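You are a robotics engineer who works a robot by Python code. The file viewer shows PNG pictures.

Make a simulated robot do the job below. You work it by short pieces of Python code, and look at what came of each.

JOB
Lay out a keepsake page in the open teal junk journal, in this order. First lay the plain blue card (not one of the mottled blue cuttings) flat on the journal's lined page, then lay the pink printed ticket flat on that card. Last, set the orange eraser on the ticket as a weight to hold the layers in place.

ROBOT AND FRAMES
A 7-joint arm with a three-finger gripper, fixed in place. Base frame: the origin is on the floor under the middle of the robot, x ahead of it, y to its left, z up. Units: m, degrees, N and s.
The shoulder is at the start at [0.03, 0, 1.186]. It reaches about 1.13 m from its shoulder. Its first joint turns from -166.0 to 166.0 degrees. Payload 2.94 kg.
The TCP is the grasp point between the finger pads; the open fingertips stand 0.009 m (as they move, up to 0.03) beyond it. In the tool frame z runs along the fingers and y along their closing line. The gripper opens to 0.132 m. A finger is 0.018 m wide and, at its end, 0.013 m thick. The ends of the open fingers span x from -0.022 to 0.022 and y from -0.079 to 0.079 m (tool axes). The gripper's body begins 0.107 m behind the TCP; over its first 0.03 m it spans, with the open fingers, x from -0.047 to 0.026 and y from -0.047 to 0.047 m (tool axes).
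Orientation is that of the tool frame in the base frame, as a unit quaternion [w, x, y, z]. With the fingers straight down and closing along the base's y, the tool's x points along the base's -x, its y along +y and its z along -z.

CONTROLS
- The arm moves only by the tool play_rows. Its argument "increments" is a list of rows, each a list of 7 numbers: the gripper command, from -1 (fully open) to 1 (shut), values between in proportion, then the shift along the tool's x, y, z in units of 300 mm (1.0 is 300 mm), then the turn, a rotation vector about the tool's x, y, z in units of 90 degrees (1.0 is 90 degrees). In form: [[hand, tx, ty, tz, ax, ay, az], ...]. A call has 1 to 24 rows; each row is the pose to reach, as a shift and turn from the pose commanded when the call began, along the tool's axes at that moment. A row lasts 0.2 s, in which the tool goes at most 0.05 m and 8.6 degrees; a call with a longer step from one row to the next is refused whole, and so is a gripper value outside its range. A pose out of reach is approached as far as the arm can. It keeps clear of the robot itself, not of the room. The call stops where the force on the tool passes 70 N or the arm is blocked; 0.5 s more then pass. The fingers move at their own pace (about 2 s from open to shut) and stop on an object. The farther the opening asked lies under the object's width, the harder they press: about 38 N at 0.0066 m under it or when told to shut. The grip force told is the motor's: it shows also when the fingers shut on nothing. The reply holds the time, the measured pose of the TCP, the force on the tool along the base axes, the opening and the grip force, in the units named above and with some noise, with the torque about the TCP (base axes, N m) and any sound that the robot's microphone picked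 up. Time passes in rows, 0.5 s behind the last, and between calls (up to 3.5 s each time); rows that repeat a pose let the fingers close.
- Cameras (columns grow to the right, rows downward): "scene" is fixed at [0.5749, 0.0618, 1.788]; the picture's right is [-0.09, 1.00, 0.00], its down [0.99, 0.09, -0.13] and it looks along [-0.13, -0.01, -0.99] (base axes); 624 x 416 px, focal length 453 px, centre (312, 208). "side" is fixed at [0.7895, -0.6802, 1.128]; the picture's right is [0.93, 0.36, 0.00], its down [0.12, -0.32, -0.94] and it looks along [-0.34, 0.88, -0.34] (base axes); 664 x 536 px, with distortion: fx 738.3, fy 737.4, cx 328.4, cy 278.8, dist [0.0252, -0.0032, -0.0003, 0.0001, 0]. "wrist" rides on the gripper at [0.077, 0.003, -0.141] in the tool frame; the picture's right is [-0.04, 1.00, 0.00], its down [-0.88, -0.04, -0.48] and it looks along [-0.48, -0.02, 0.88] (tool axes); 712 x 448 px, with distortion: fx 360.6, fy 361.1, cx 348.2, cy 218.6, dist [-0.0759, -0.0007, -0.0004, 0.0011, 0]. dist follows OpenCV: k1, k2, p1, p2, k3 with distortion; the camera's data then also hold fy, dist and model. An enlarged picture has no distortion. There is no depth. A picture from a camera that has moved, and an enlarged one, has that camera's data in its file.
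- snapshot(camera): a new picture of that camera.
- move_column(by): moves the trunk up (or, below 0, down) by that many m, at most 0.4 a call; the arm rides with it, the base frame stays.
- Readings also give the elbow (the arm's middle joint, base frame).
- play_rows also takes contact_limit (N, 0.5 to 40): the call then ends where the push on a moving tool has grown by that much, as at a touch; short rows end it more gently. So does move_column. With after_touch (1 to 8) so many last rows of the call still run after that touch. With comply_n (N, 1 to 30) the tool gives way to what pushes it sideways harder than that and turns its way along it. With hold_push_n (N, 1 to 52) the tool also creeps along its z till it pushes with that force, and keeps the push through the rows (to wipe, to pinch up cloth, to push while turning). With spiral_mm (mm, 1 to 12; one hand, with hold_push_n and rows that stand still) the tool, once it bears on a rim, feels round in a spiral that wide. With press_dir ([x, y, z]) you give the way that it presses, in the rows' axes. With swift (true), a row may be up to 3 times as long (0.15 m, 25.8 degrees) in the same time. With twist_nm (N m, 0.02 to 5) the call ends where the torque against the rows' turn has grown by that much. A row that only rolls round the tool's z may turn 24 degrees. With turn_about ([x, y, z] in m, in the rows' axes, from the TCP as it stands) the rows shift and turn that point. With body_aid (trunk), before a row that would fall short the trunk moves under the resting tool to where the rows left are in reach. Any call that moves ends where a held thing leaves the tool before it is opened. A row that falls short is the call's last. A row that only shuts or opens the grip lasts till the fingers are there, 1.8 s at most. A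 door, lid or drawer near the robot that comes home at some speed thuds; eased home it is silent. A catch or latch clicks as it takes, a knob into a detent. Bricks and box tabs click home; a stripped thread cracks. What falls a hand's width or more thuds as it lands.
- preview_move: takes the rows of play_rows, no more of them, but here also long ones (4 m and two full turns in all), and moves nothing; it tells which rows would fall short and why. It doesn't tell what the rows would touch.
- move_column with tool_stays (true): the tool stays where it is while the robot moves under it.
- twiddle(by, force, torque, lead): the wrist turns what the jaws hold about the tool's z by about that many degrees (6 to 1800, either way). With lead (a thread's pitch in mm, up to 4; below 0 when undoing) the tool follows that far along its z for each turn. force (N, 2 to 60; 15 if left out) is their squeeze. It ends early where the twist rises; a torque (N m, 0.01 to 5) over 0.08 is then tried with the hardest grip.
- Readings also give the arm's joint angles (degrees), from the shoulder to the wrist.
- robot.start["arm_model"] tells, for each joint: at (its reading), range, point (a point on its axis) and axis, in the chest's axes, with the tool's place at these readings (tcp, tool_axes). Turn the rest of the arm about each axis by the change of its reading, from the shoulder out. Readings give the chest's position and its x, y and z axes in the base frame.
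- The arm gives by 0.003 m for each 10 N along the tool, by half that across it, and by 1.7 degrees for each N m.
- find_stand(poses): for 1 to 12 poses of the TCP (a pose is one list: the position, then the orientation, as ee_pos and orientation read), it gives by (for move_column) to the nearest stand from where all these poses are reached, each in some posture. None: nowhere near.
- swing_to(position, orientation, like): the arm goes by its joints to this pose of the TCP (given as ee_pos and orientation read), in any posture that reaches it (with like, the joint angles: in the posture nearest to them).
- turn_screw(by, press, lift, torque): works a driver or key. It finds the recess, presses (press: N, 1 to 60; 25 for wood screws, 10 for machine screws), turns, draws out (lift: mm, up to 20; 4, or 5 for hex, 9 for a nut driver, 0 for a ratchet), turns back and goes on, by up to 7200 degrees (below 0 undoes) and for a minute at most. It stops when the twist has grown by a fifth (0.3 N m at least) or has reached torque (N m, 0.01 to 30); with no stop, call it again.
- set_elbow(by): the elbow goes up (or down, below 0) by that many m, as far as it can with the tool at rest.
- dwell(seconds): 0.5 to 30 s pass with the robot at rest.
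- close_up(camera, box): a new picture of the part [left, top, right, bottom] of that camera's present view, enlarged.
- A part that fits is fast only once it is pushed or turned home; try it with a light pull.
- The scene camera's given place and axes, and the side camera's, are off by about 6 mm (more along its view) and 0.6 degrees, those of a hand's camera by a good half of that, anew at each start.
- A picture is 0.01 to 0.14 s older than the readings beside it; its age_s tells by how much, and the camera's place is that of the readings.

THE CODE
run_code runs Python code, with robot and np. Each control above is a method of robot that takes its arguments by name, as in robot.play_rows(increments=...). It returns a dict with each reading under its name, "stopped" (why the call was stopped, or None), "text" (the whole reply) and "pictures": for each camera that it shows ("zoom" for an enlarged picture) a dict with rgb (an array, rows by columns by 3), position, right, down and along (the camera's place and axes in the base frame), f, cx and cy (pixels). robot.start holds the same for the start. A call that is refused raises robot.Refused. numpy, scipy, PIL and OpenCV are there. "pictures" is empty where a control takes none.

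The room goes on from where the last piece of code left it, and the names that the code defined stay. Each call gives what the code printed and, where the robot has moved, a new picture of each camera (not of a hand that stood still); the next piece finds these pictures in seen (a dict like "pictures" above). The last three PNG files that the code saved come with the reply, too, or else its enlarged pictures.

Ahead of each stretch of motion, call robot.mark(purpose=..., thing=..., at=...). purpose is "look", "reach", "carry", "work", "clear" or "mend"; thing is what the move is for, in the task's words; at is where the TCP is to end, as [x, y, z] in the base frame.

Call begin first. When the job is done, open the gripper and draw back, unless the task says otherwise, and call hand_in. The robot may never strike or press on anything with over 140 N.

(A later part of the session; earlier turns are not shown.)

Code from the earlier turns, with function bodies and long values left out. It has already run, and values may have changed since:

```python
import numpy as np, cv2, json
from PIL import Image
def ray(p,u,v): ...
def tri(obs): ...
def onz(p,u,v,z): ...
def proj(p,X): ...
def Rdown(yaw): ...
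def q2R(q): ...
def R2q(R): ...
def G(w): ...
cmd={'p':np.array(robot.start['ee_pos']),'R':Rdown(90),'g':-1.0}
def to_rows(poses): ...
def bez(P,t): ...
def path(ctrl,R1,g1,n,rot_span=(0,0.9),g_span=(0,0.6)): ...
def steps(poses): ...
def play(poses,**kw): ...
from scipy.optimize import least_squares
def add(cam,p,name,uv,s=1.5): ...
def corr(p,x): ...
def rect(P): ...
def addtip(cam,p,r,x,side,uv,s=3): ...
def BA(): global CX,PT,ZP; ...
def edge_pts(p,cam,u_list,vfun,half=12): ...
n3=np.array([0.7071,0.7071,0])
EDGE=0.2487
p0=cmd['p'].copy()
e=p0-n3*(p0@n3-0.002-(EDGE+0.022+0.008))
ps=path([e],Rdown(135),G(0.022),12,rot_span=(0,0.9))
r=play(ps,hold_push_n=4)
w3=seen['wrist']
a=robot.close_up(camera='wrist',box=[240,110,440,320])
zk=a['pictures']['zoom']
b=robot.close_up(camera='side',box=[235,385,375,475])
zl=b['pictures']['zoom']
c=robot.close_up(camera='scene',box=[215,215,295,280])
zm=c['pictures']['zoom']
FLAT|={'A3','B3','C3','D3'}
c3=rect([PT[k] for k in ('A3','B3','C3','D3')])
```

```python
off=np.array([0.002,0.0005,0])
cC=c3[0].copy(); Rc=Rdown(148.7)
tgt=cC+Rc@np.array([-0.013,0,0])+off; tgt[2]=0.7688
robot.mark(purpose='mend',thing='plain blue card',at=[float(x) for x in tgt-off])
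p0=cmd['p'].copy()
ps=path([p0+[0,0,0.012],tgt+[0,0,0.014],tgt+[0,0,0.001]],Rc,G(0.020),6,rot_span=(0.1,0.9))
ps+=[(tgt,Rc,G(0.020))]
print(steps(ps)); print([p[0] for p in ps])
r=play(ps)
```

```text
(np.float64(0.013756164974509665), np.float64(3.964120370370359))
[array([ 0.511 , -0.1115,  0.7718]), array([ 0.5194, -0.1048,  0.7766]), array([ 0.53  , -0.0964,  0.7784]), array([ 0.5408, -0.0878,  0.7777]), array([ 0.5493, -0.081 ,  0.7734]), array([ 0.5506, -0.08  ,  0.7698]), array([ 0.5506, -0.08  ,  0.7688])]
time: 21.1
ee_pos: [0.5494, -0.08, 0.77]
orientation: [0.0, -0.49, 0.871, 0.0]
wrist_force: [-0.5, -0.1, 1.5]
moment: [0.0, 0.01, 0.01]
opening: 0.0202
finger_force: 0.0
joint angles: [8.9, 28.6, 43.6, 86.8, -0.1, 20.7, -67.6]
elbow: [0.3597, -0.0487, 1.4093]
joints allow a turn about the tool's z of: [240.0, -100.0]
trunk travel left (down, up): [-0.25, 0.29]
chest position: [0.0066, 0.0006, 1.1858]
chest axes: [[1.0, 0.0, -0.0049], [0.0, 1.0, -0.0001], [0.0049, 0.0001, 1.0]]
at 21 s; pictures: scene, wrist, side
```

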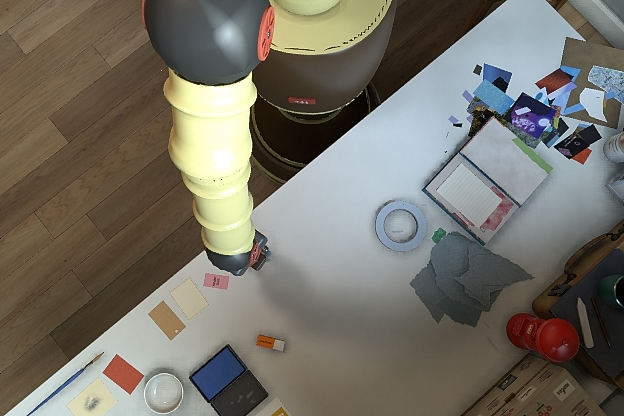

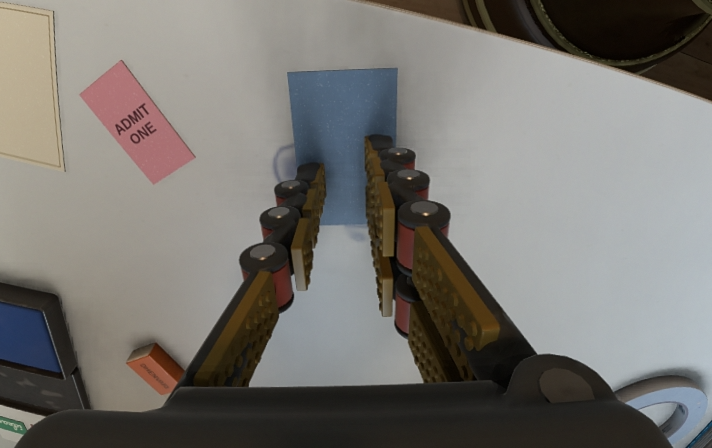

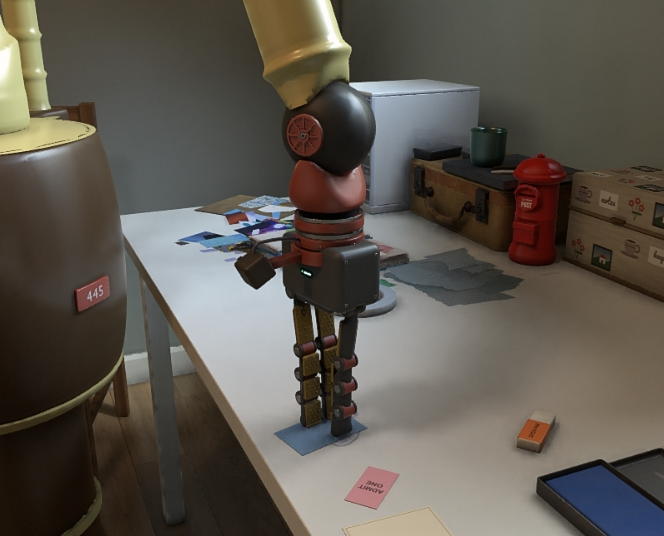

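```python
p0=cmd['p'].copy(); R1=Rdown(134)
cen=p0+cmd['R']@np.array([0.013,0,0])
e=cen-n3*0.055-R1@np.array([0.013,0,0]); print(e)
robot.mark(purpose='work',thing='plain blue card',at=[float(x) for x in e-off])
ps=path([e],R1,G(0.020),10,rot_span=(0,1))
ps=[(p0,cmd['R'],G(0.020))]+ps
r=play(ps,hold_push_n=4)
a=robot.close_up(camera='wrist',box=[240,50,440,270]); zk=a['pictures']['zoom']
b=robot.close_up(camera='side',box=[215,395,355,485]); zl=b['pictures']['zoom']
```

```text
[ 0.5143 -0.1209  0.7688]
time: 23.7
ee_pos: [0.513, -0.1226, 0.77]
orientation: [0.002, -0.374, 0.927, 0.001]
wrist_force: [0.5, 2.0, 4.0]
moment: [-0.01, 0.01, -0.04]
opening: 0.0202
finger_force: 0.0
joint angles: [14.4, 26.0, 45.3, 90.3, 0.7, 18.1, -58.9]
elbow: [0.3455, -0.0826, 1.4183]
joints allow a turn about the tool's z of: [230.0, -110.0]
trunk travel left (down, up): [-0.25, 0.29]
chest position: [0.0061, 0.0005, 1.1858]
chest axes: [[1.0, 0.0, -0.0045], [0.0, 1.0, 0.0], [0.0045, 0.0, 1.0]]
at 24 s; pictures: scene, wrist, side, 078_zoom.png, 079_zoom.png
```

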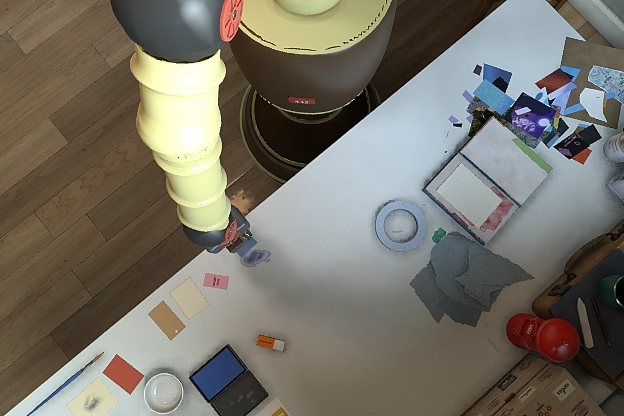

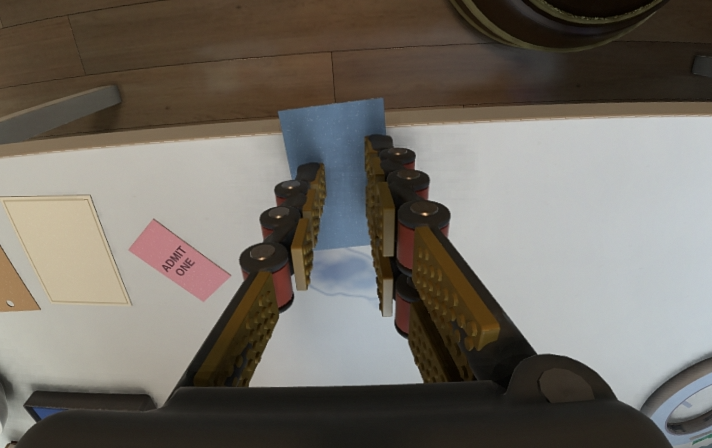

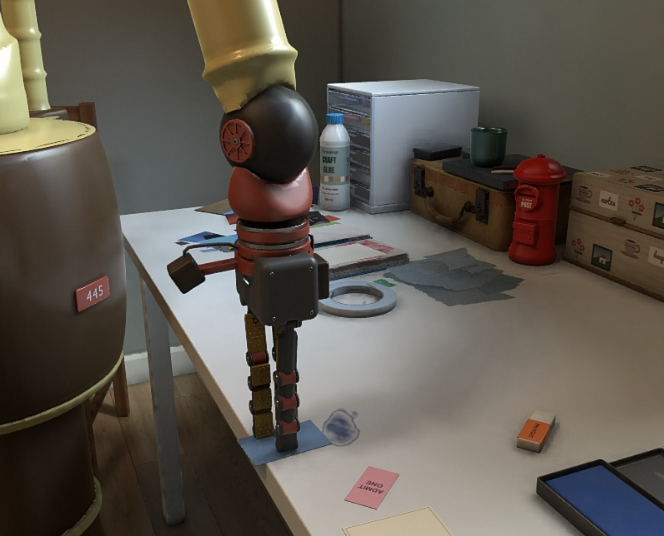

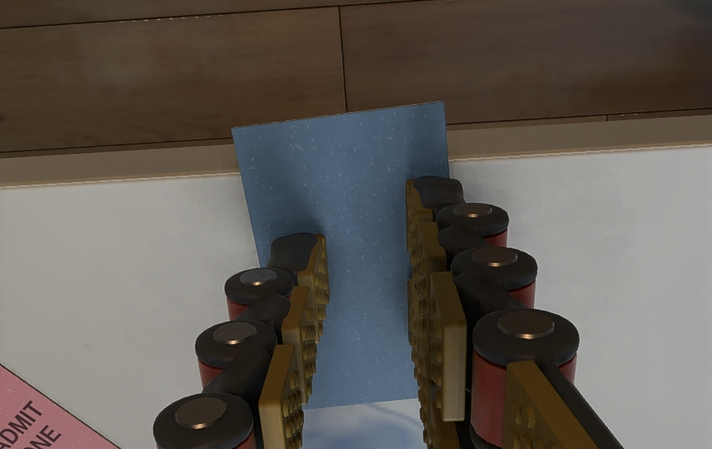

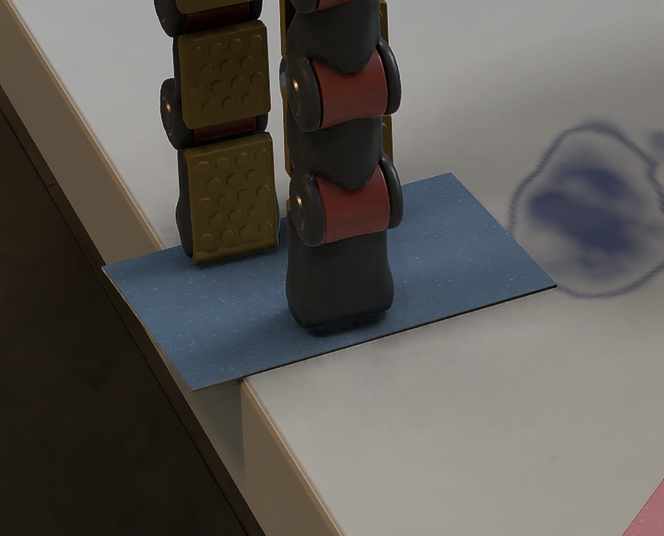

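```python
def cardfit(obs,L,Wd,z,x0):
    # obs: (cam,pic,corner,uv); corners A(-l,+w) B(+l,+w) C(+l,-w) D(-l,-w)
    S={'A':(-1,1),'B':(1,1),'C':(1,-1),'D':(-1,-1)}
    def P(x,k):
        a=np.radians(x[2]); l=np.array([np.cos(a),np.sin(a),0]); w=np.array([-l[1],l[0],0])
        return np.array([x[0],x[1],z])+S[k][0]*L/2*l+S[k][1]*Wd/2*w
    f=lambda x:np.concatenate([proj(corr(p,CX[c]),P(x,k))-uv for c,p,k,uv in obs])
    s=least_squares(f,x0,x_scale=[0.001,0.001,1]); return s.x,np.round(s.fun,1),{k:P(s.x,k) for k in S}
xs,res,Cn=cardfit([('side',zl,'A',(102,267)),('side',zl,'B',(451,172)),('side',zl,'C',(557,285)),('side',zl,'D',(193,390))],0.0805,0.050,ZP,[0.51,-0.12,48])
print(xs,res,'mid inside',xs[:2]@n3[:2]-EDGE,[round((EDGE-Cn[k]@n3)*1000,1) for k in 'AD'])
xw,res,Cn=cardfit([('wrist',zk,'A',(444,101)),('wrist',zk,'D',(231,128))],0.0805,0.050,ZP,[0.51,-0.12,48])
print(xw,res,'mid inside',xw[:2]@n3[:2]-EDGE,[round((EDGE-Cn[k]@n3)*1000,1) for k in 'AD'])
for u,v in [(5,187),(230,174),(460,160),(700,146)]:
    X=onz(corr(zk,CX['wrist']),u,v,ZP-0.0008); print(X,X@n3)
for u,v in [(10,0),(163,247),(250,380),(346,535)]:
    X=onz(corr(zl,CX['side']),u,v,ZP-0.0008); print(X,X@n3)
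b=robot.close_up(camera='side',box=[240,440,300,490])
```

```text
[ 0.5157 -0.1225 48.6537] [ 0.5  0.2 -0.   0.7 -0.  -0.8 -0.4  0. ] mid inside 0.029371467395526957 [np.float64(12.4), np.float64(9.2)]
[ 0.5182 -0.1222 48.5429] [-0.4  0.   0.5 -0.1] mid inside 0.031309217386996185 [np.float64(10.4), np.float64(7.3)]
[ 0.5591 -0.2023  0.7384] 0.25233756621612763
[ 0.5197 -0.1627  0.7384] 0.25245011922639954
[ 0.4801 -0.1232  0.7384] 0.2523908523925175
[ 0.4397 -0.0826  0.7384] 0.25247600256580555
[ 0.3929 -0.0382  0.7384] 0.250837463990488
[ 0.4779 -0.1236  0.7384] 0.2505510082919158
[ 0.5164 -0.161   0.7384] 0.2512552784705705
[ 0.5546 -0.1995  0.7384] 0.2510677949840499
at 24 s; pictures: 081_zoom.png
```

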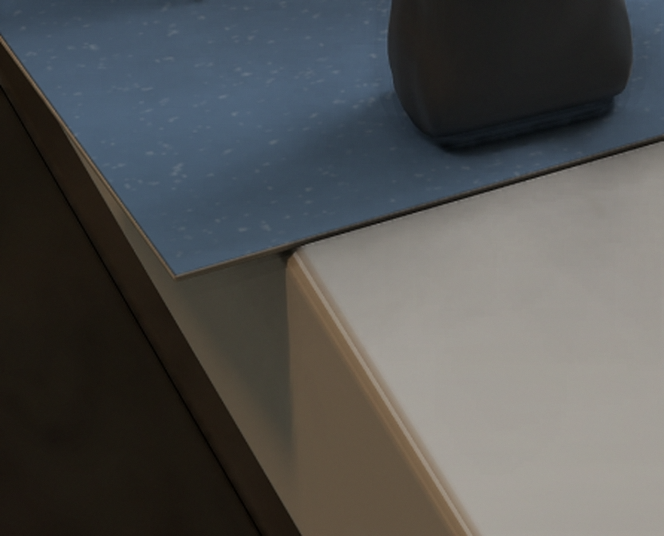

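```python
p0=cmd['p'].copy()
e=p0-n3*0.027
robot.mark(purpose='work',thing='plain blue card',at=[float(x) for x in e-off])
ps=path([e],cmd['R'],G(0.020),6)
r=play(ps,hold_push_n=4)
a=robot.close_up(camera='wrist',box=[240,70,440,290]); zk=a['pictures']['zoom']
b=robot.close_up(camera='side',box=[195,400,335,490]); zl=b['pictures']['zoom']
```

```text
time: 25.4
ee_pos: [0.4939, -0.141, 0.7699]
orientation: [0.001, -0.374, 0.928, 0.001]
wrist_force: [-0.1, 1.0, 2.2]
moment: [0.0, -0.01, -0.01]
opening: 0.0202
finger_force: 0.1
joint angles: [17.1, 24.8, 46.1, 92.0, 0.7, 16.9, -61.8]
elbow: [0.3384, -0.0938, 1.4221]
joints allow a turn about the tool's z of: [230.0, -110.0]
trunk travel left (down, up): [-0.25, 0.29]
chest position: [0.0061, 0.0003, 1.1858]
chest axes: [[1.0, 0.0, -0.0044], [0.0, 1.0, 0.0002], [0.0044, -0.0002, 1.0]]
at 25 s; pictures: scene, wrist, side, 083_zoom.png, 084_zoom.png
```

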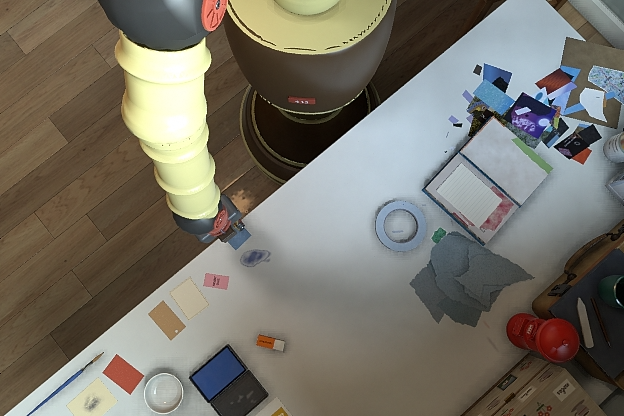

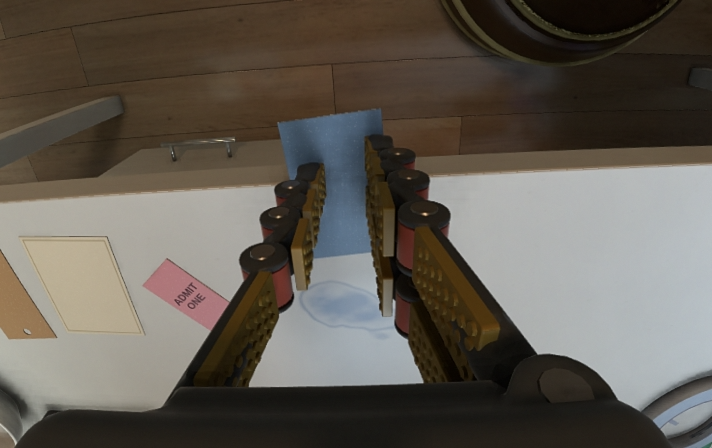

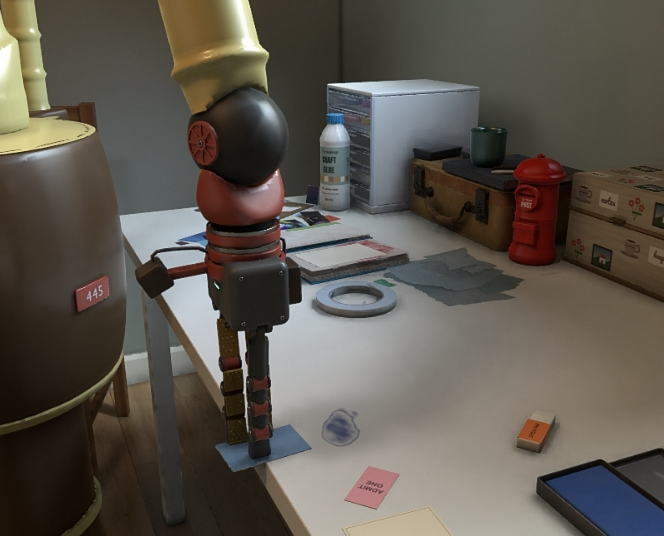

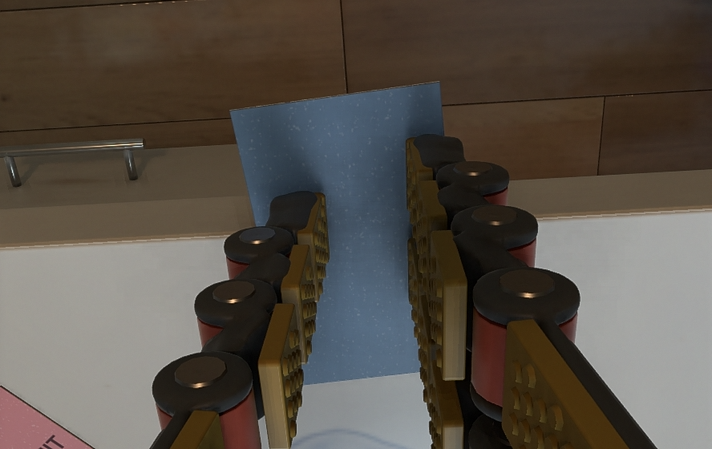

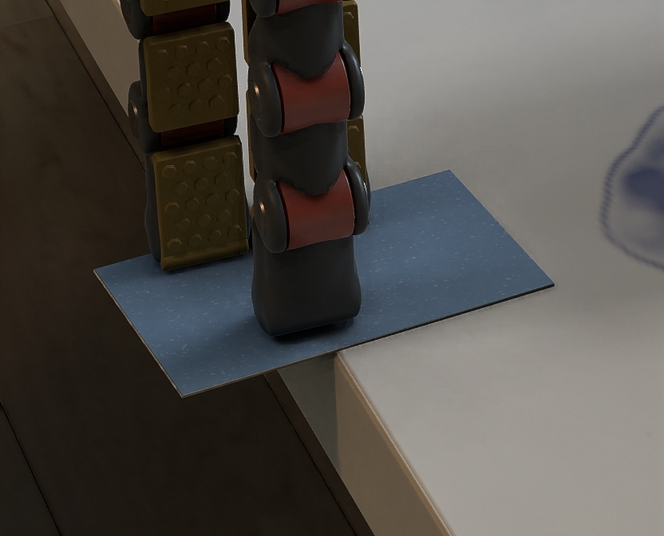

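```python
xs,res,Cn=cardfit([('side',zl,'A',(93,270)),('side',zl,'B',(450,170)),('side',zl,'C',(554,284)),('side',zl,'D',(183,396))],0.0805,0.050,ZP,[0.51,-0.12,48])
es=np.mean([onz(corr(zl,CX['side']),u,v,ZP-0.0008)@n3 for u,v in [(343,354),(456,535)]])
print(xs,res,es,'mid inside white',xs[:2]@n3[:2]-es,[round((es-Cn[k]@n3)*1000,1) for k in 'AD'])
xw,res,Cn=cardfit([('wrist',zk,'A',(440,82)),('wrist',zk,'D',(230,110))],0.0805,0.050,ZP,[0.51,-0.12,48])
ew=np.mean([onz(corr(zk,CX['wrist']),u,v,ZP-0.0008)@n3 for u,v in [(5,249),(220,237),(545,218),(700,209)]])
print(xw,res,ew,'mid inside white',xw[:2]@n3[:2]-ew,[round((ew-Cn[k]@n3)*1000,1) for k in 'AD'])
Rm=q2R(r['orientation']); pm=np.array(r['ee_pos'])
print('card mid in tool',Rm.T@(np.r_[xw[:2],ZP]-pm),'tcp inside white',pm@n3-ew,'cmd',cmd['p'],cmd['p']-pm)
```

```text
[ 0.5004 -0.1382 49.5181] [ 1.   0.3 -0.8  0.7  0.1 -0.2 -0.4 -0.6] 0.2511508250414931 mid inside white 0.004942869589896537 [np.float64(37.2), np.float64(33.2)]
[ 0.5006 -0.1375 49.2156] [-0.5  0.   0.5 -0.1] 0.25106622754782604 mid inside white 0.005685736589388313 [np.float64(36.3), np.float64(32.6)]
card mid in tool [-0.0072 -0.0022  0.0307] tcp inside white -0.0015306375478260636 cmd [ 0.4952 -0.14    0.7688] [ 0.0013  0.001  -0.0011]
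at 25 s; pictures: none, as the robot has not moved
```

```python
off=np.array([0.0012,0.0008,0])
Rg=Rdown(139.3); cC=np.array([0.5005,-0.1378,0])
tg=cC+Rg@np.array([0.030,0,0])+off; tg[2]=0.7745
robot.mark(purpose='reach',thing='plain blue card',at=[float(tg[0]-off[0]),float(tg[1]-off[1]),0.764])
p0=cmd['p'].copy()
ps=[(p0+[0,0,0.004],cmd['R'],G(0.020))]
keep=dict(cmd); cmd['p']=p0+[0,0,0.004]
ps+=path([p0+[0,0,0.010],tg+[0,0,0.004],tg],Rg,G(0.062),5,rot_span=(0,1),g_span=(0,0.2)); cmd.update(keep)
r=play(ps)
a=robot.close_up(camera='wrist',box=[240,110,440,310]); zk=a['pictures']['zoom']
b=robot.close_up(camera='side',box=[180,400,320,490]); zl=b['pictures']['zoom']
```

```text
time: 27.5
ee_pos: [0.4809, -0.1595, 0.7751]
orientation: [0.0, -0.417, 0.909, 0.002]
wrist_force: [0.5, 1.8, 0.1]
moment: [0.0, 0.0, -0.01]
opening: 0.0623
finger_force: 0.0
joint angles: [19.7, 23.7, 46.2, 93.1, 0.4, 16.9, -69.3]
elbow: [0.324, -0.1081, 1.4289]
joints allow a turn about the tool's z of: [240.0, -100.0]
trunk travel left (down, up): [-0.25, 0.29]
chest position: [0.0047, -0.0002, 1.1856]
chest axes: [[1.0, 0.0, -0.0045], [0.0, 1.0, 0.0005], [0.0045, -0.0005, 1.0]]
at 28 s; pictures: scene, wrist, side, 087_zoom.png, 088_zoom.png
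```

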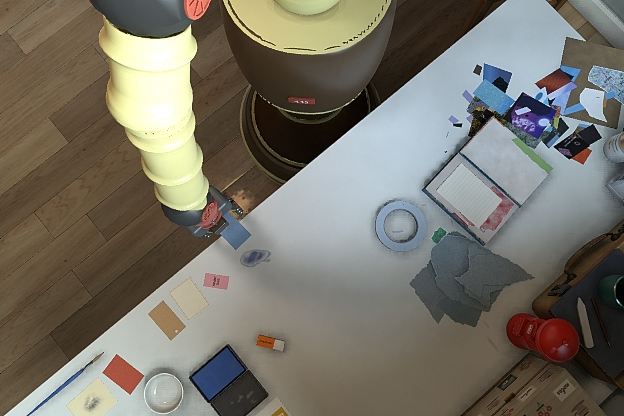

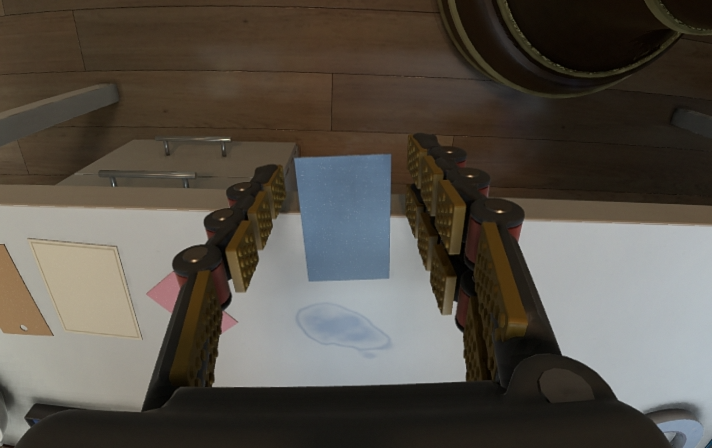

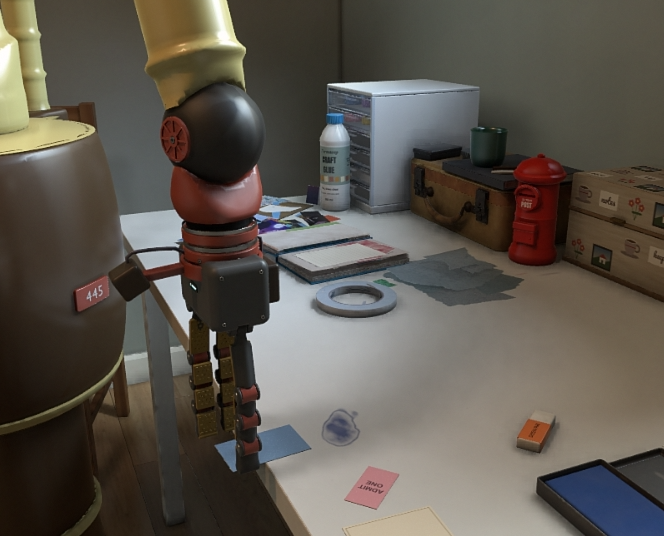

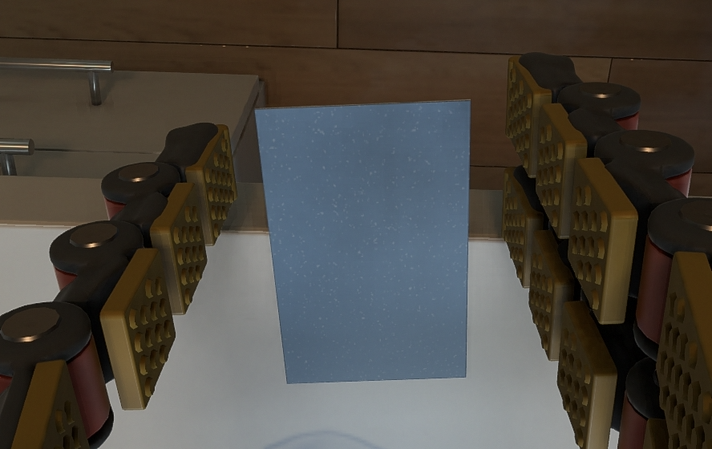

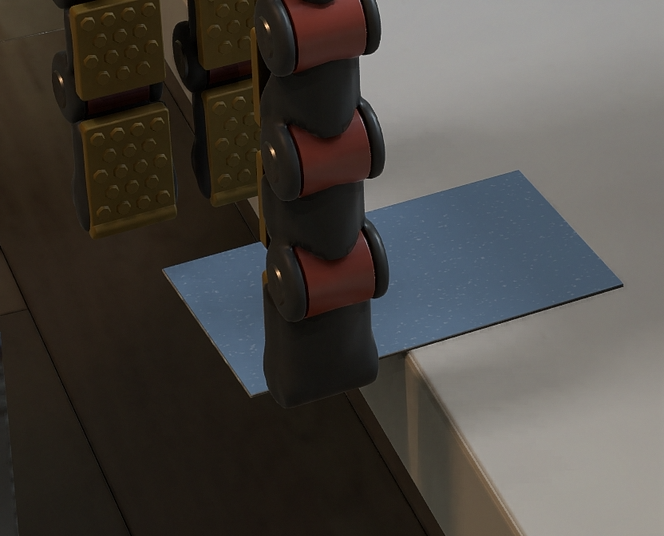

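```python
xw,res,Cn=cardfit([('wrist',zk,'A',(470,99)),('wrist',zk,'B',(466,377)),('wrist',zk,'C',(286,383)),('wrist',zk,'D',(255,108))],0.0805,0.050,ZP,[0.51,-0.12,48])
ew=np.mean([onz(corr(zk,CX['wrist']),u,v,ZP-0.0008)@n3 for u,v in [(20,226),(245,234),(490,239)]])
Rm=q2R(r['orientation']); pm=np.array(r['ee_pos'])
cm=Rm.T@(np.r_[xw[:2],ZP]-pm)
clr=ew-0.0015-(pm+Rm@np.array([-0.0225,0.025,0.03]))@n3
print(xw,res,ew,'card in tool',cm,'clearance',clr)
if clr>0.001 and abs(cm[1])<0.002:
    p0=cmd['p'].copy(); e=p0+Rm@np.array([0,cm[1],0]); e[2]=0.7636
    ps=[(p0+(e-p0)*f,cmd['R'],G(0.058)) for f in (0.35,0.7,1.0)]
    r=play(ps,contact_limit=4)
    b=robot.close_up(camera='side',box=[180,400,320,490]); zl=b['pictures']['zoom']
```

```text
[ 0.4996 -0.1367 49.4499] [ 0.2  0.4 -0.6 -0.   0.9 -0.3 -0.4 -0.2] 0.2518802459497929 card in tool [-0.0295  0.0006  0.0359] clearance 0.0025082406676520674
time: 28.5
ee_pos: [0.4801, -0.1594, 0.7637]
orientation: [0.002, -0.417, 0.909, 0.002]
wrist_force: [0.7, 0.0, -0.2]
moment: [0.02, 0.0, -0.01]
opening: 0.0579
finger_force: 0.1
joint angles: [19.8, 24.8, 46.7, 92.4, 1.2, 15.7, -70.2]
elbow: [0.3315, -0.1078, 1.4201]
joints allow a turn about the tool's z of: [240.0, -100.0]
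trunk travel left (down, up): [-0.25, 0.29]
chest position: [0.0049, -0.0003, 1.1855]
chest axes: [[1.0, 0.0, -0.0046], [0.0, 1.0, 0.0006], [0.0046, -0.0006, 1.0]]
at 29 s; pictures: scene, wrist, side, 091_zoom.png
```

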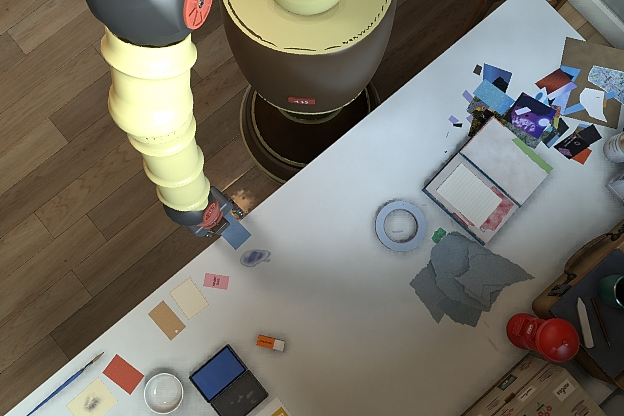

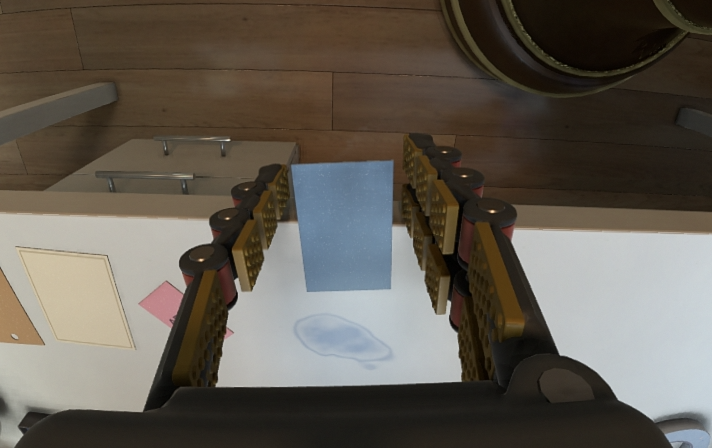

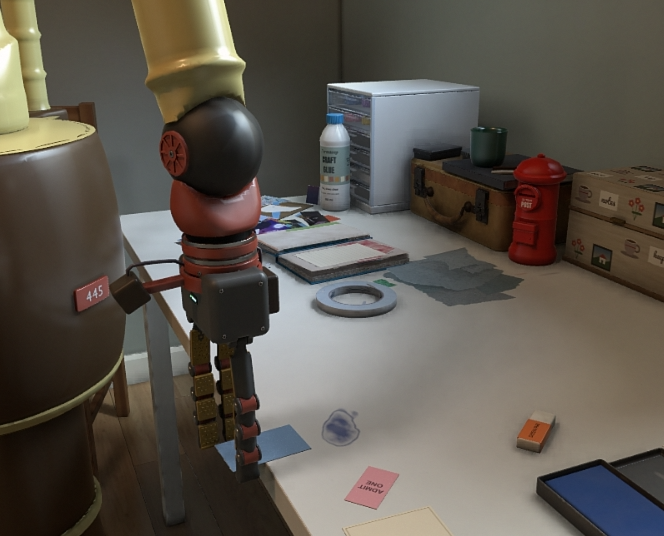

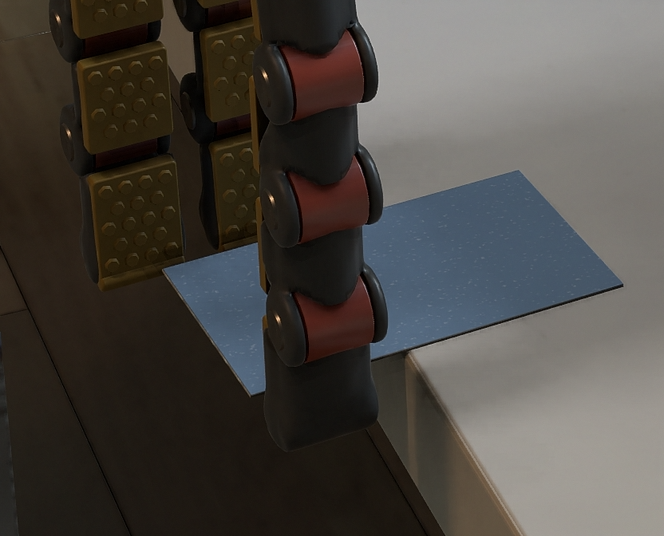

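```python
ps=[(cmd['p'],cmd['R'],G(0.0468))]*2
r=play(ps)
b=robot.close_up(camera='side',box=[180,400,320,490]); zl=b['pictures']['zoom']
a=robot.close_up(camera='wrist',box=[240,110,440,310]); zk=a['pictures']['zoom']
```

```text
time: 29.5
ee_pos: [0.4796, -0.1603, 0.7649]
orientation: [0.001, -0.417, 0.909, 0.002]
wrist_force: [-0.3, 0.2, -0.4]
mean force: [-0.27, -0.08, 0.03]
moment: [-0.01, 0.01, 0.0]
opening: 0.05
finger_force: 13.7
joint angles: [19.8, 24.8, 46.7, 92.5, 1.2, 15.9, -70.2]
elbow: [0.3302, -0.1096, 1.4219]
joints allow a turn about the tool's z of: [240.0, -100.0]
trunk travel left (down, up): [-0.25, 0.29]
chest position: [0.0047, -0.0002, 1.1855]
chest axes: [[1.0, 0.0, -0.0045], [0.0, 1.0, 0.0005], [0.0045, -0.0005, 1.0]]
at 30 s; pictures: scene, wrist, side, 094_zoom.png, 095_zoom.png
```

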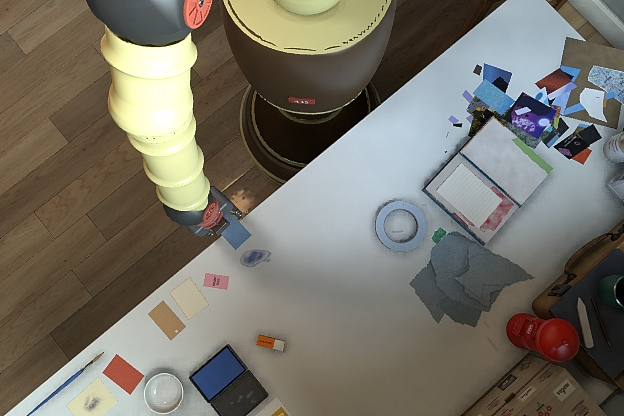

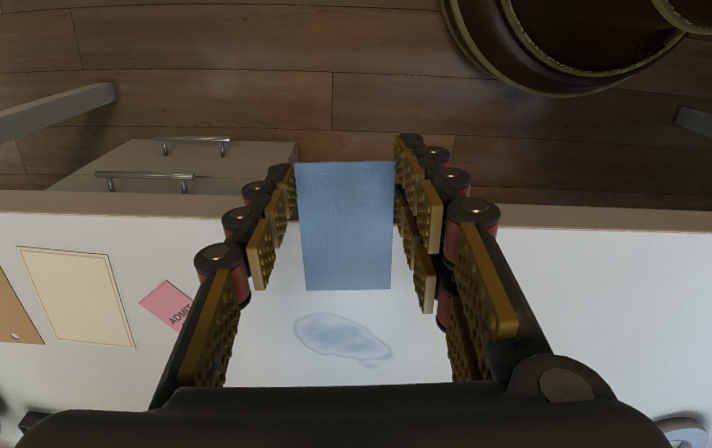

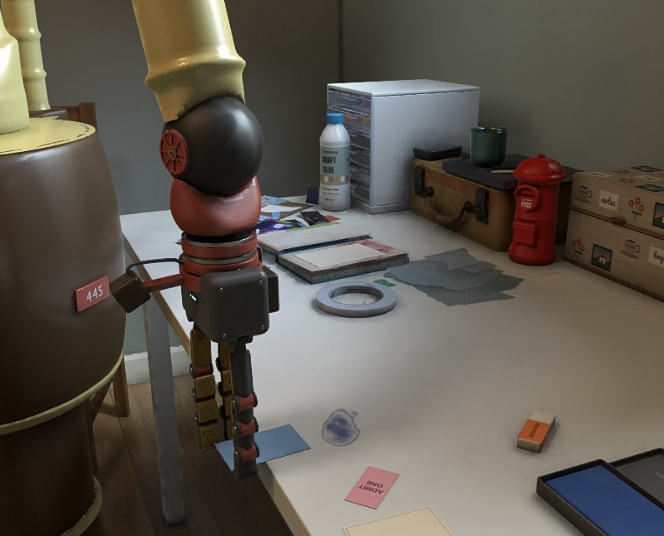

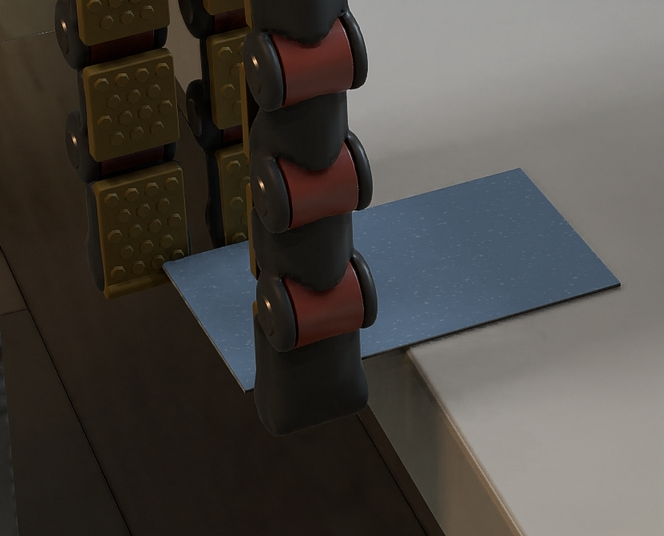

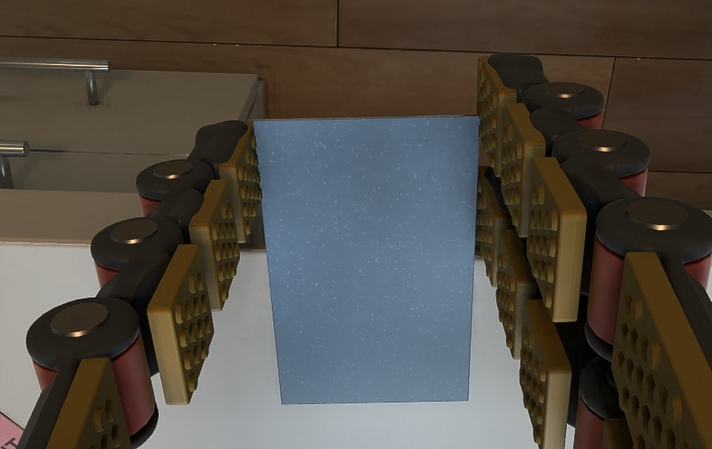

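```python
c=robot.close_up(camera='scene',box=[415,145,535,250]); zn=c['pictures']['zoom']
b=robot.close_up(camera='side',box=[270,225,420,290]); zo=b['pictures']['zoom']
```

```text
at 30 s; pictures: 097_zoom.png, 098_zoom.png
```

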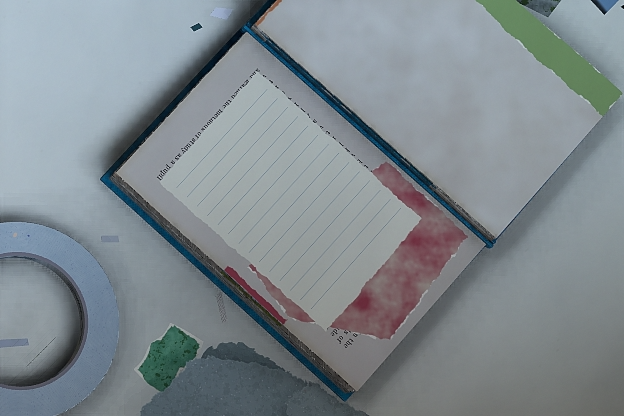

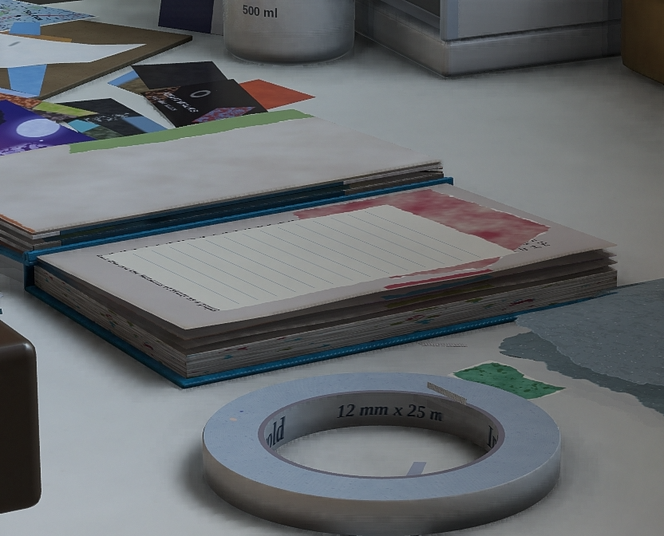

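```python
J={}
for k,(a_,b_) in {'L1':((257,71),(104,256)),'L2':((421,216),(386,205)),'L3':((327,329),(519,254)),'L4':((160,182),(222,310)),'g1':((249,32),(37,256)),'g2':((486,243),(443,184)),'g3':((357,391),(617,245)),'g4':((116,172),(186,329))}.items():
    X,e=tri([(corr(zn,CX['scene']),*a_),(corr(zo,CX['side']),*b_)]); J[k]=X; print(k,X,e)
print(rect([J[k] for k in ('L1','L2','L3','L4')])); print(rect([J[k] for k in ('g1','g2','g3','g4')]))
xw,res,Cn=cardfit([('wrist',zk,'A',(479,115)),('wrist',zk,'B',(468,400)),('wrist',zk,'C',(281,404)),('wrist',zk,'D',(253,119))],0.0805,0.050,ZP,[0.51,-0.12,48])
Rm=q2R(r['orientation']); pm=np.array(r['ee_pos'])
cm=Rm.T@(np.r_[xw[:2],ZP]-pm); print(xw,res,cm)
```

```text
L1 [0.3006 0.3814 0.7541] [1.0, 1.0]
L2 [0.3789 0.4799 0.7539] [0.8, 0.8]
L3 [0.4502 0.4264 0.7577] [1.0, 1.0]
L4 [0.3718 0.3263 0.7587] [0.2, 0.2]
g1 [0.2762 0.3758 0.7531] [0.1, 0.1]
g2 [0.3908 0.5181 0.7529] [0.1, 0.1]
g3 [0.4838 0.4438 0.7596] [0.2, 0.2]
g4 [0.3685 0.3004 0.7597] [0.5, 0.5]
(array([0.3754, 0.4035, 0.7561]), np.float64(0.12647724866283638), np.float64(0.08969075283495807), np.float64(51.72892357698699), np.float64(-37.32495860078196))
(array([0.3798, 0.4095, 0.7563]), np.float64(0.1833368917840219), np.float64(0.1193368972113645), np.float64(51.18422894272206), np.float64(-38.942073965720525))
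[ 0.5015 -0.1357 48.3763] [-0.1  0.3 -1.1 -0.8  1.  -1.6  0.2  1.1] [-0.0328 -0.0006  0.0258]
at 30 s; pictures: none, as the robot has not moved
```

```python
Pg=np.array([J[k] for k in J]); cg=Pg.mean(0); nrm=np.linalg.svd(Pg-cg)[2][2]; nrm*=np.sign(nrm[2]); print(nrm,np.degrees(np.arccos(nrm[2])))
def Rpage(yaw,nrm):
    z=-nrm; a=np.radians(yaw); y=np.array([np.cos(a),np.sin(a),0]); y-=z*(y@z); y/=np.linalg.norm(y); return np.column_stack([np.cross(y,z),y,z])
Rp=Rpage(141.7,nrm)
goal=np.array([0.3765,0.405,0.756])
touch=goal+Rp@np.array([0.032,0,-0.0305]); print(touch)
hov=touch+nrm*0.018
robot.mark(purpose='carry',thing='plain blue card',at=[float(x) for x in touch])
p0=cmd['p'].copy()
ps=path([p0+[0,0,0.13],p0+[0,0.02,0.12],[0.45,0.12,0.87],hov+[0.01,-0.03,0.09],hov+[0,0,0.08],hov],Rp,cmd['g'],20,rot_span=(0.15,0.9))
print(steps(ps)); print(np.array([p[0] for p in ps])); print(robot.preview_move(increments=to_rows(ps))['text'])
r=play(ps)
a=robot.close_up(camera='wrist',box=[200,90,480,350]); zk=a['pictures']['zoom']
b=robot.close_up(camera='side',box=[270,215,420,290]); zl=b['pictures']['zoom']
```

```text
[-0.0399  0.0343  0.9986] 3.0155007203285007
[0.3555 0.3809 0.7865]
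(np.float64(0.04639403601302956), np.float64(0.3570259568745262))
[[ 0.4817 -0.1594  0.7677]
 [ 0.4817 -0.1592  0.7802]
 [ 0.4816 -0.1578  0.8008]
 [ 0.4808 -0.1503  0.8287]
 [ 0.4773 -0.1244  0.8543]
 [ 0.4705 -0.0822  0.8677]
 [ 0.4623 -0.037   0.8738]
 [ 0.4533  0.0084  0.8769]
 [ 0.4437  0.0538  0.8787]
 [ 0.4334  0.099   0.8797]
 [ 0.4226  0.1441  0.88  ]
 [ 0.4113  0.1891  0.8798]
 [ 0.3994  0.2339  0.8788]
 [ 0.3869  0.2785  0.8763]
 [ 0.3742  0.3212  0.8708]
 [ 0.3635  0.3551  0.8599]
 [ 0.3569  0.3752  0.8408]
 [ 0.355   0.3807  0.821 ]
 [ 0.3547  0.3815  0.8086]
 [ 0.3547  0.3816  0.8045]]
every row is in reach
time: 34.6
ee_pos: [0.3527, 0.3801, 0.8038]
orientation: [0.009, -0.435, 0.9, -0.023]
wrist_force: [0.1, 0.2, -0.2]
moment: [-0.01, -0.04, 0.0]
opening: 0.05
finger_force: 13.5
joint angles: [-51.2, 21.3, 45.5, 91.7, -7.9, 21.5, 7.0]
elbow: [0.2204, 0.2359, 1.4453]
joints allow a turn about the tool's z of: [160.0, -180.0]
trunk travel left (down, up): [-0.25, 0.29]
chest position: [0.0048, 0.0059, 1.1848]
chest axes: [[1.0, 0.0, -0.0032], [0.0, 1.0, -0.0042], [0.0032, 0.0042, 1.0]]
at 35 s; pictures: scene, wrist, side, 101_zoom.png, 102_zoom.png
```

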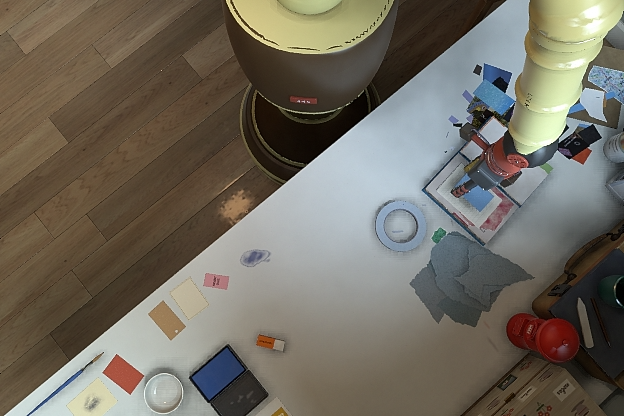

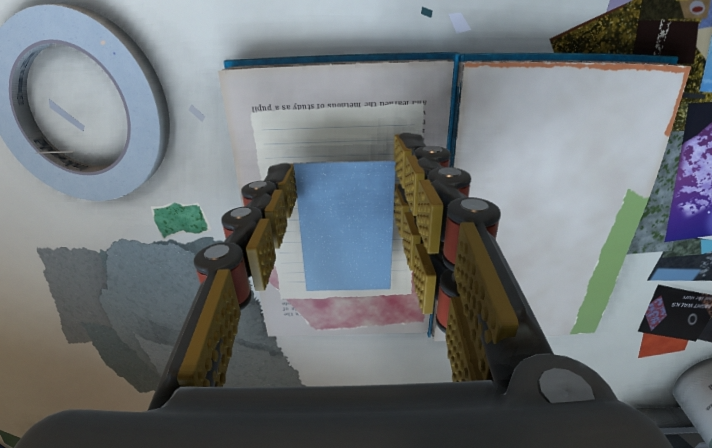

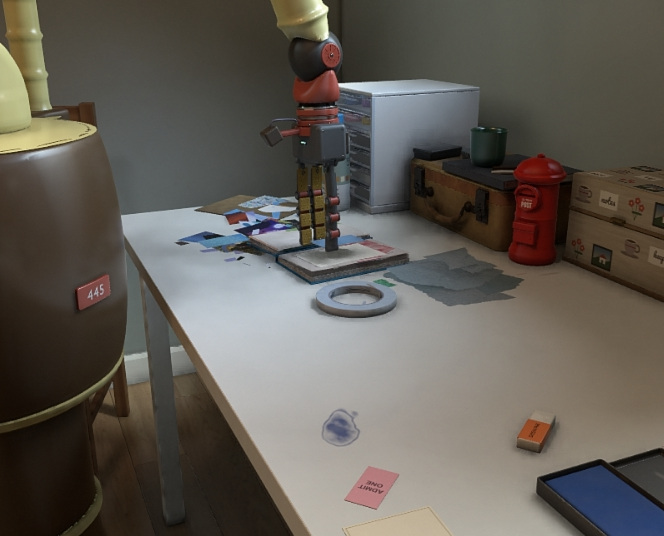

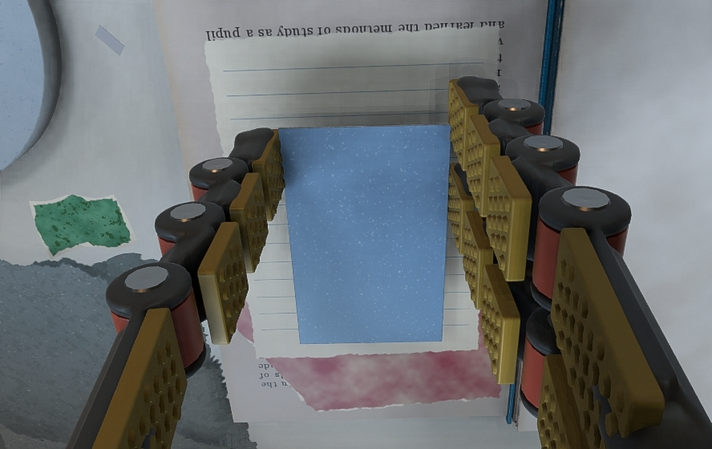

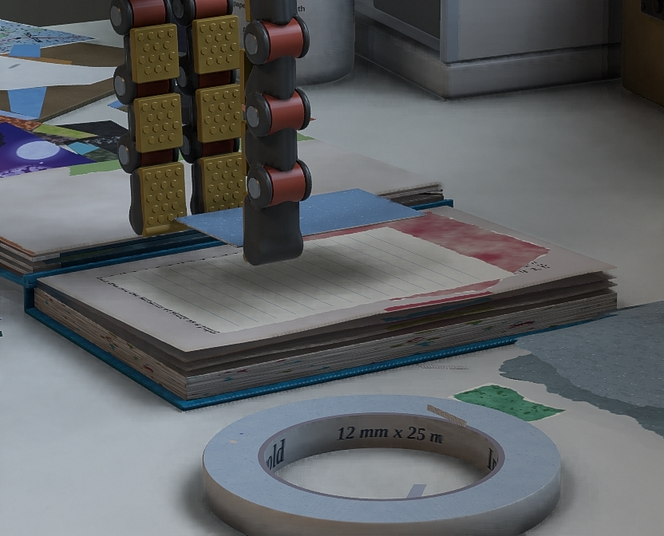

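```python
Rm=q2R(r['orientation']); pm=np.array(r['ee_pos']); pw=corr(zk,CX['wrist'])
def onplane(p,u,v,c,n):
    o,d=ray(p,u,v); return o+d*((c-o)@n)/(d@n)
Lw=[onplane(pw,u,v,cg,nrm) for u,v in [(498,27),(478,351),(256,358),(204,41)]]
rc=rect(Lw); print(np.array(Lw),rc); d=Rm.T@(rc[0]-pm); print('sheet mid in tool',d)
shift=np.array([d[0]+0.0325-0.001,d[1]+0.0005,0]); print(shift)
if np.linalg.norm(shift)<0.008:
    p0=cmd['p'].copy(); R=cmd['R']
    ps=[(p0+R@(shift*min(1,z/0.009)+[0,0,z]),R,cmd['g']) for z in (0.005,0.010,0.013,0.015,0.0165,0.018,0.0195,0.021,0.0225,0.024)]
    r=play(ps,contact_limit=2.5)
    b=robot.close_up(camera='side',box=[280,220,400,290]); zl=b['pictures']['zoom']
```

```text
[[0.302  0.3792 0.7541]
 [0.3814 0.479  0.7539]
 [0.4524 0.4231 0.7586]
 [0.3732 0.3237 0.7589]] (array([0.3773, 0.4012, 0.7564]), np.float64(0.1273275865149994), np.float64(0.0904063044331854), np.float64(51.453065484767464), np.float64(-38.08435673597249))
sheet mid in tool [-0.032  -0.0038  0.0475]
[-0.0005 -0.0033  0.    ]
time: 37.0
ee_pos: [0.357, 0.3791, 0.7868]
orientation: [0.009, -0.435, 0.9, -0.023]
wrist_force: [-0.5, -0.1, 0.6]
moment: [0.04, 0.0, 0.0]
opening: 0.05
finger_force: 14.2
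joint angles: [-50.7, 23.5, 46.1, 90.2, -8.4, 20.2, 7.1]
elbow: [0.2277, 0.2445, 1.4315]
joints allow a turn about the tool's z of: [160.0, -180.0]
trunk travel left (down, up): [-0.25, 0.29]
chest position: [0.0049, 0.0059, 1.1848]
chest axes: [[1.0, 0.0, -0.0033], [0.0, 1.0, -0.0043], [0.0033, 0.0043, 1.0]]
heard: thud, thud, thud
stopped in row 9: the force on the tool changed by as much as was asked; the commanded pose now lies on the row's line, as far along as the tool got
at 37 s; pictures: scene, wrist, side, 105_zoom.png
```

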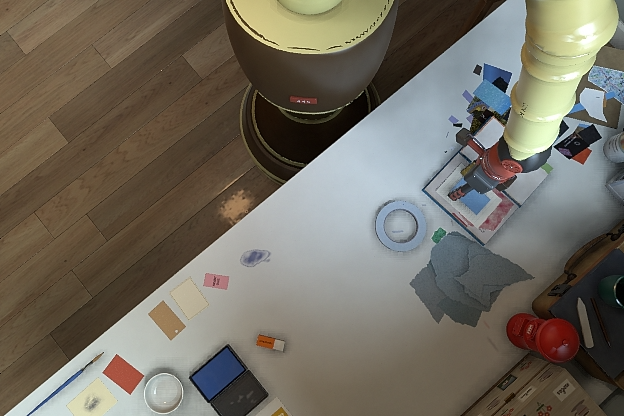

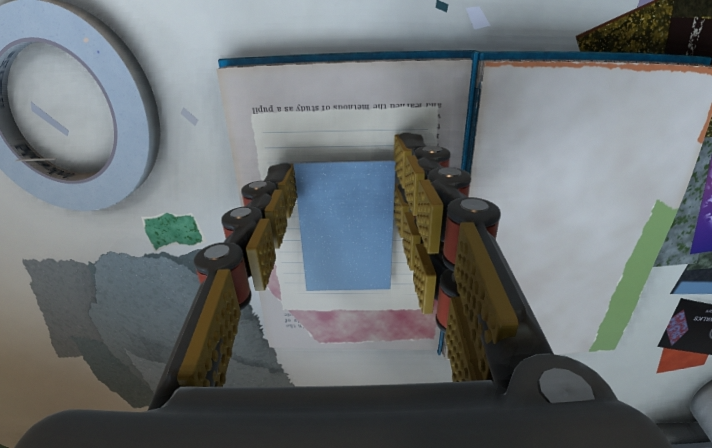

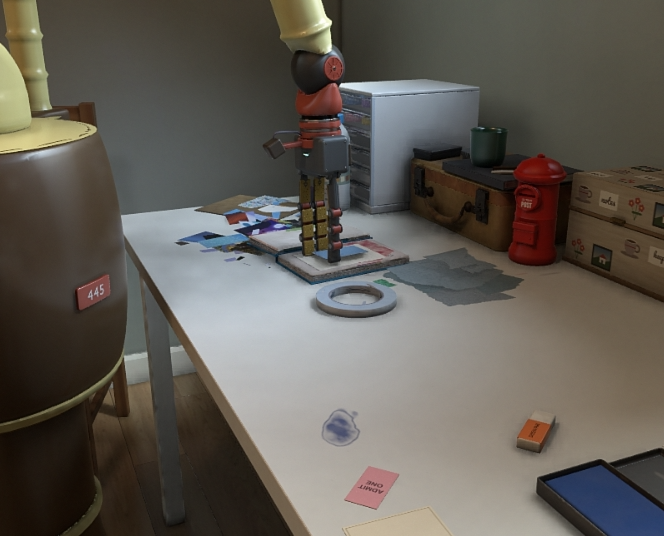

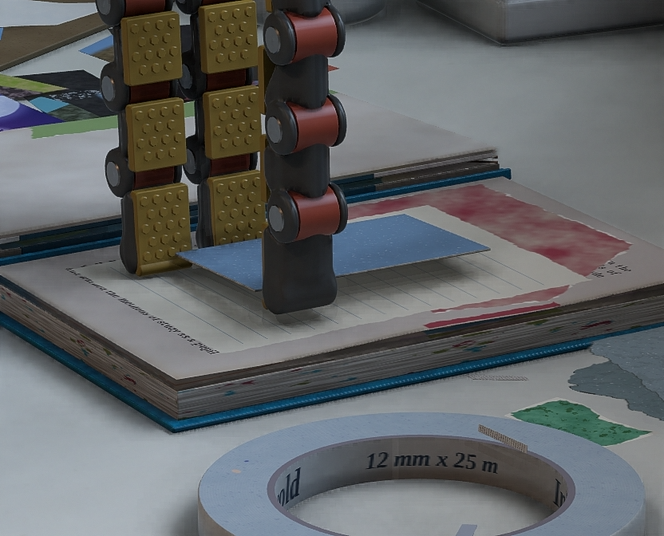

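```python
def cmpimg(a,b,name):
    A=cv2.GaussianBlur(a.astype(np.float32),(0,0),1.2); B=cv2.GaussianBlur(b.astype(np.float32),(0,0),1.2)
    B*=np.median(A)/np.median(B)
    d=np.clip(np.abs(A-B).max(2)*5,0,255).astype(np.uint8)
    Image.fromarray(np.hstack([a,b,np.dstack([d]*3)])).save(name)
cmpimg(robot.start['pictures']['scene']['rgb'],seen['scene']['rgb'],'d_scene.png')
cmpimg(robot.start['pictures']['side']['rgb'],seen['side']['rgb'],'d_side.png')
```

```text
at 37 s; pictures: d_scene.png, d_side.png
```

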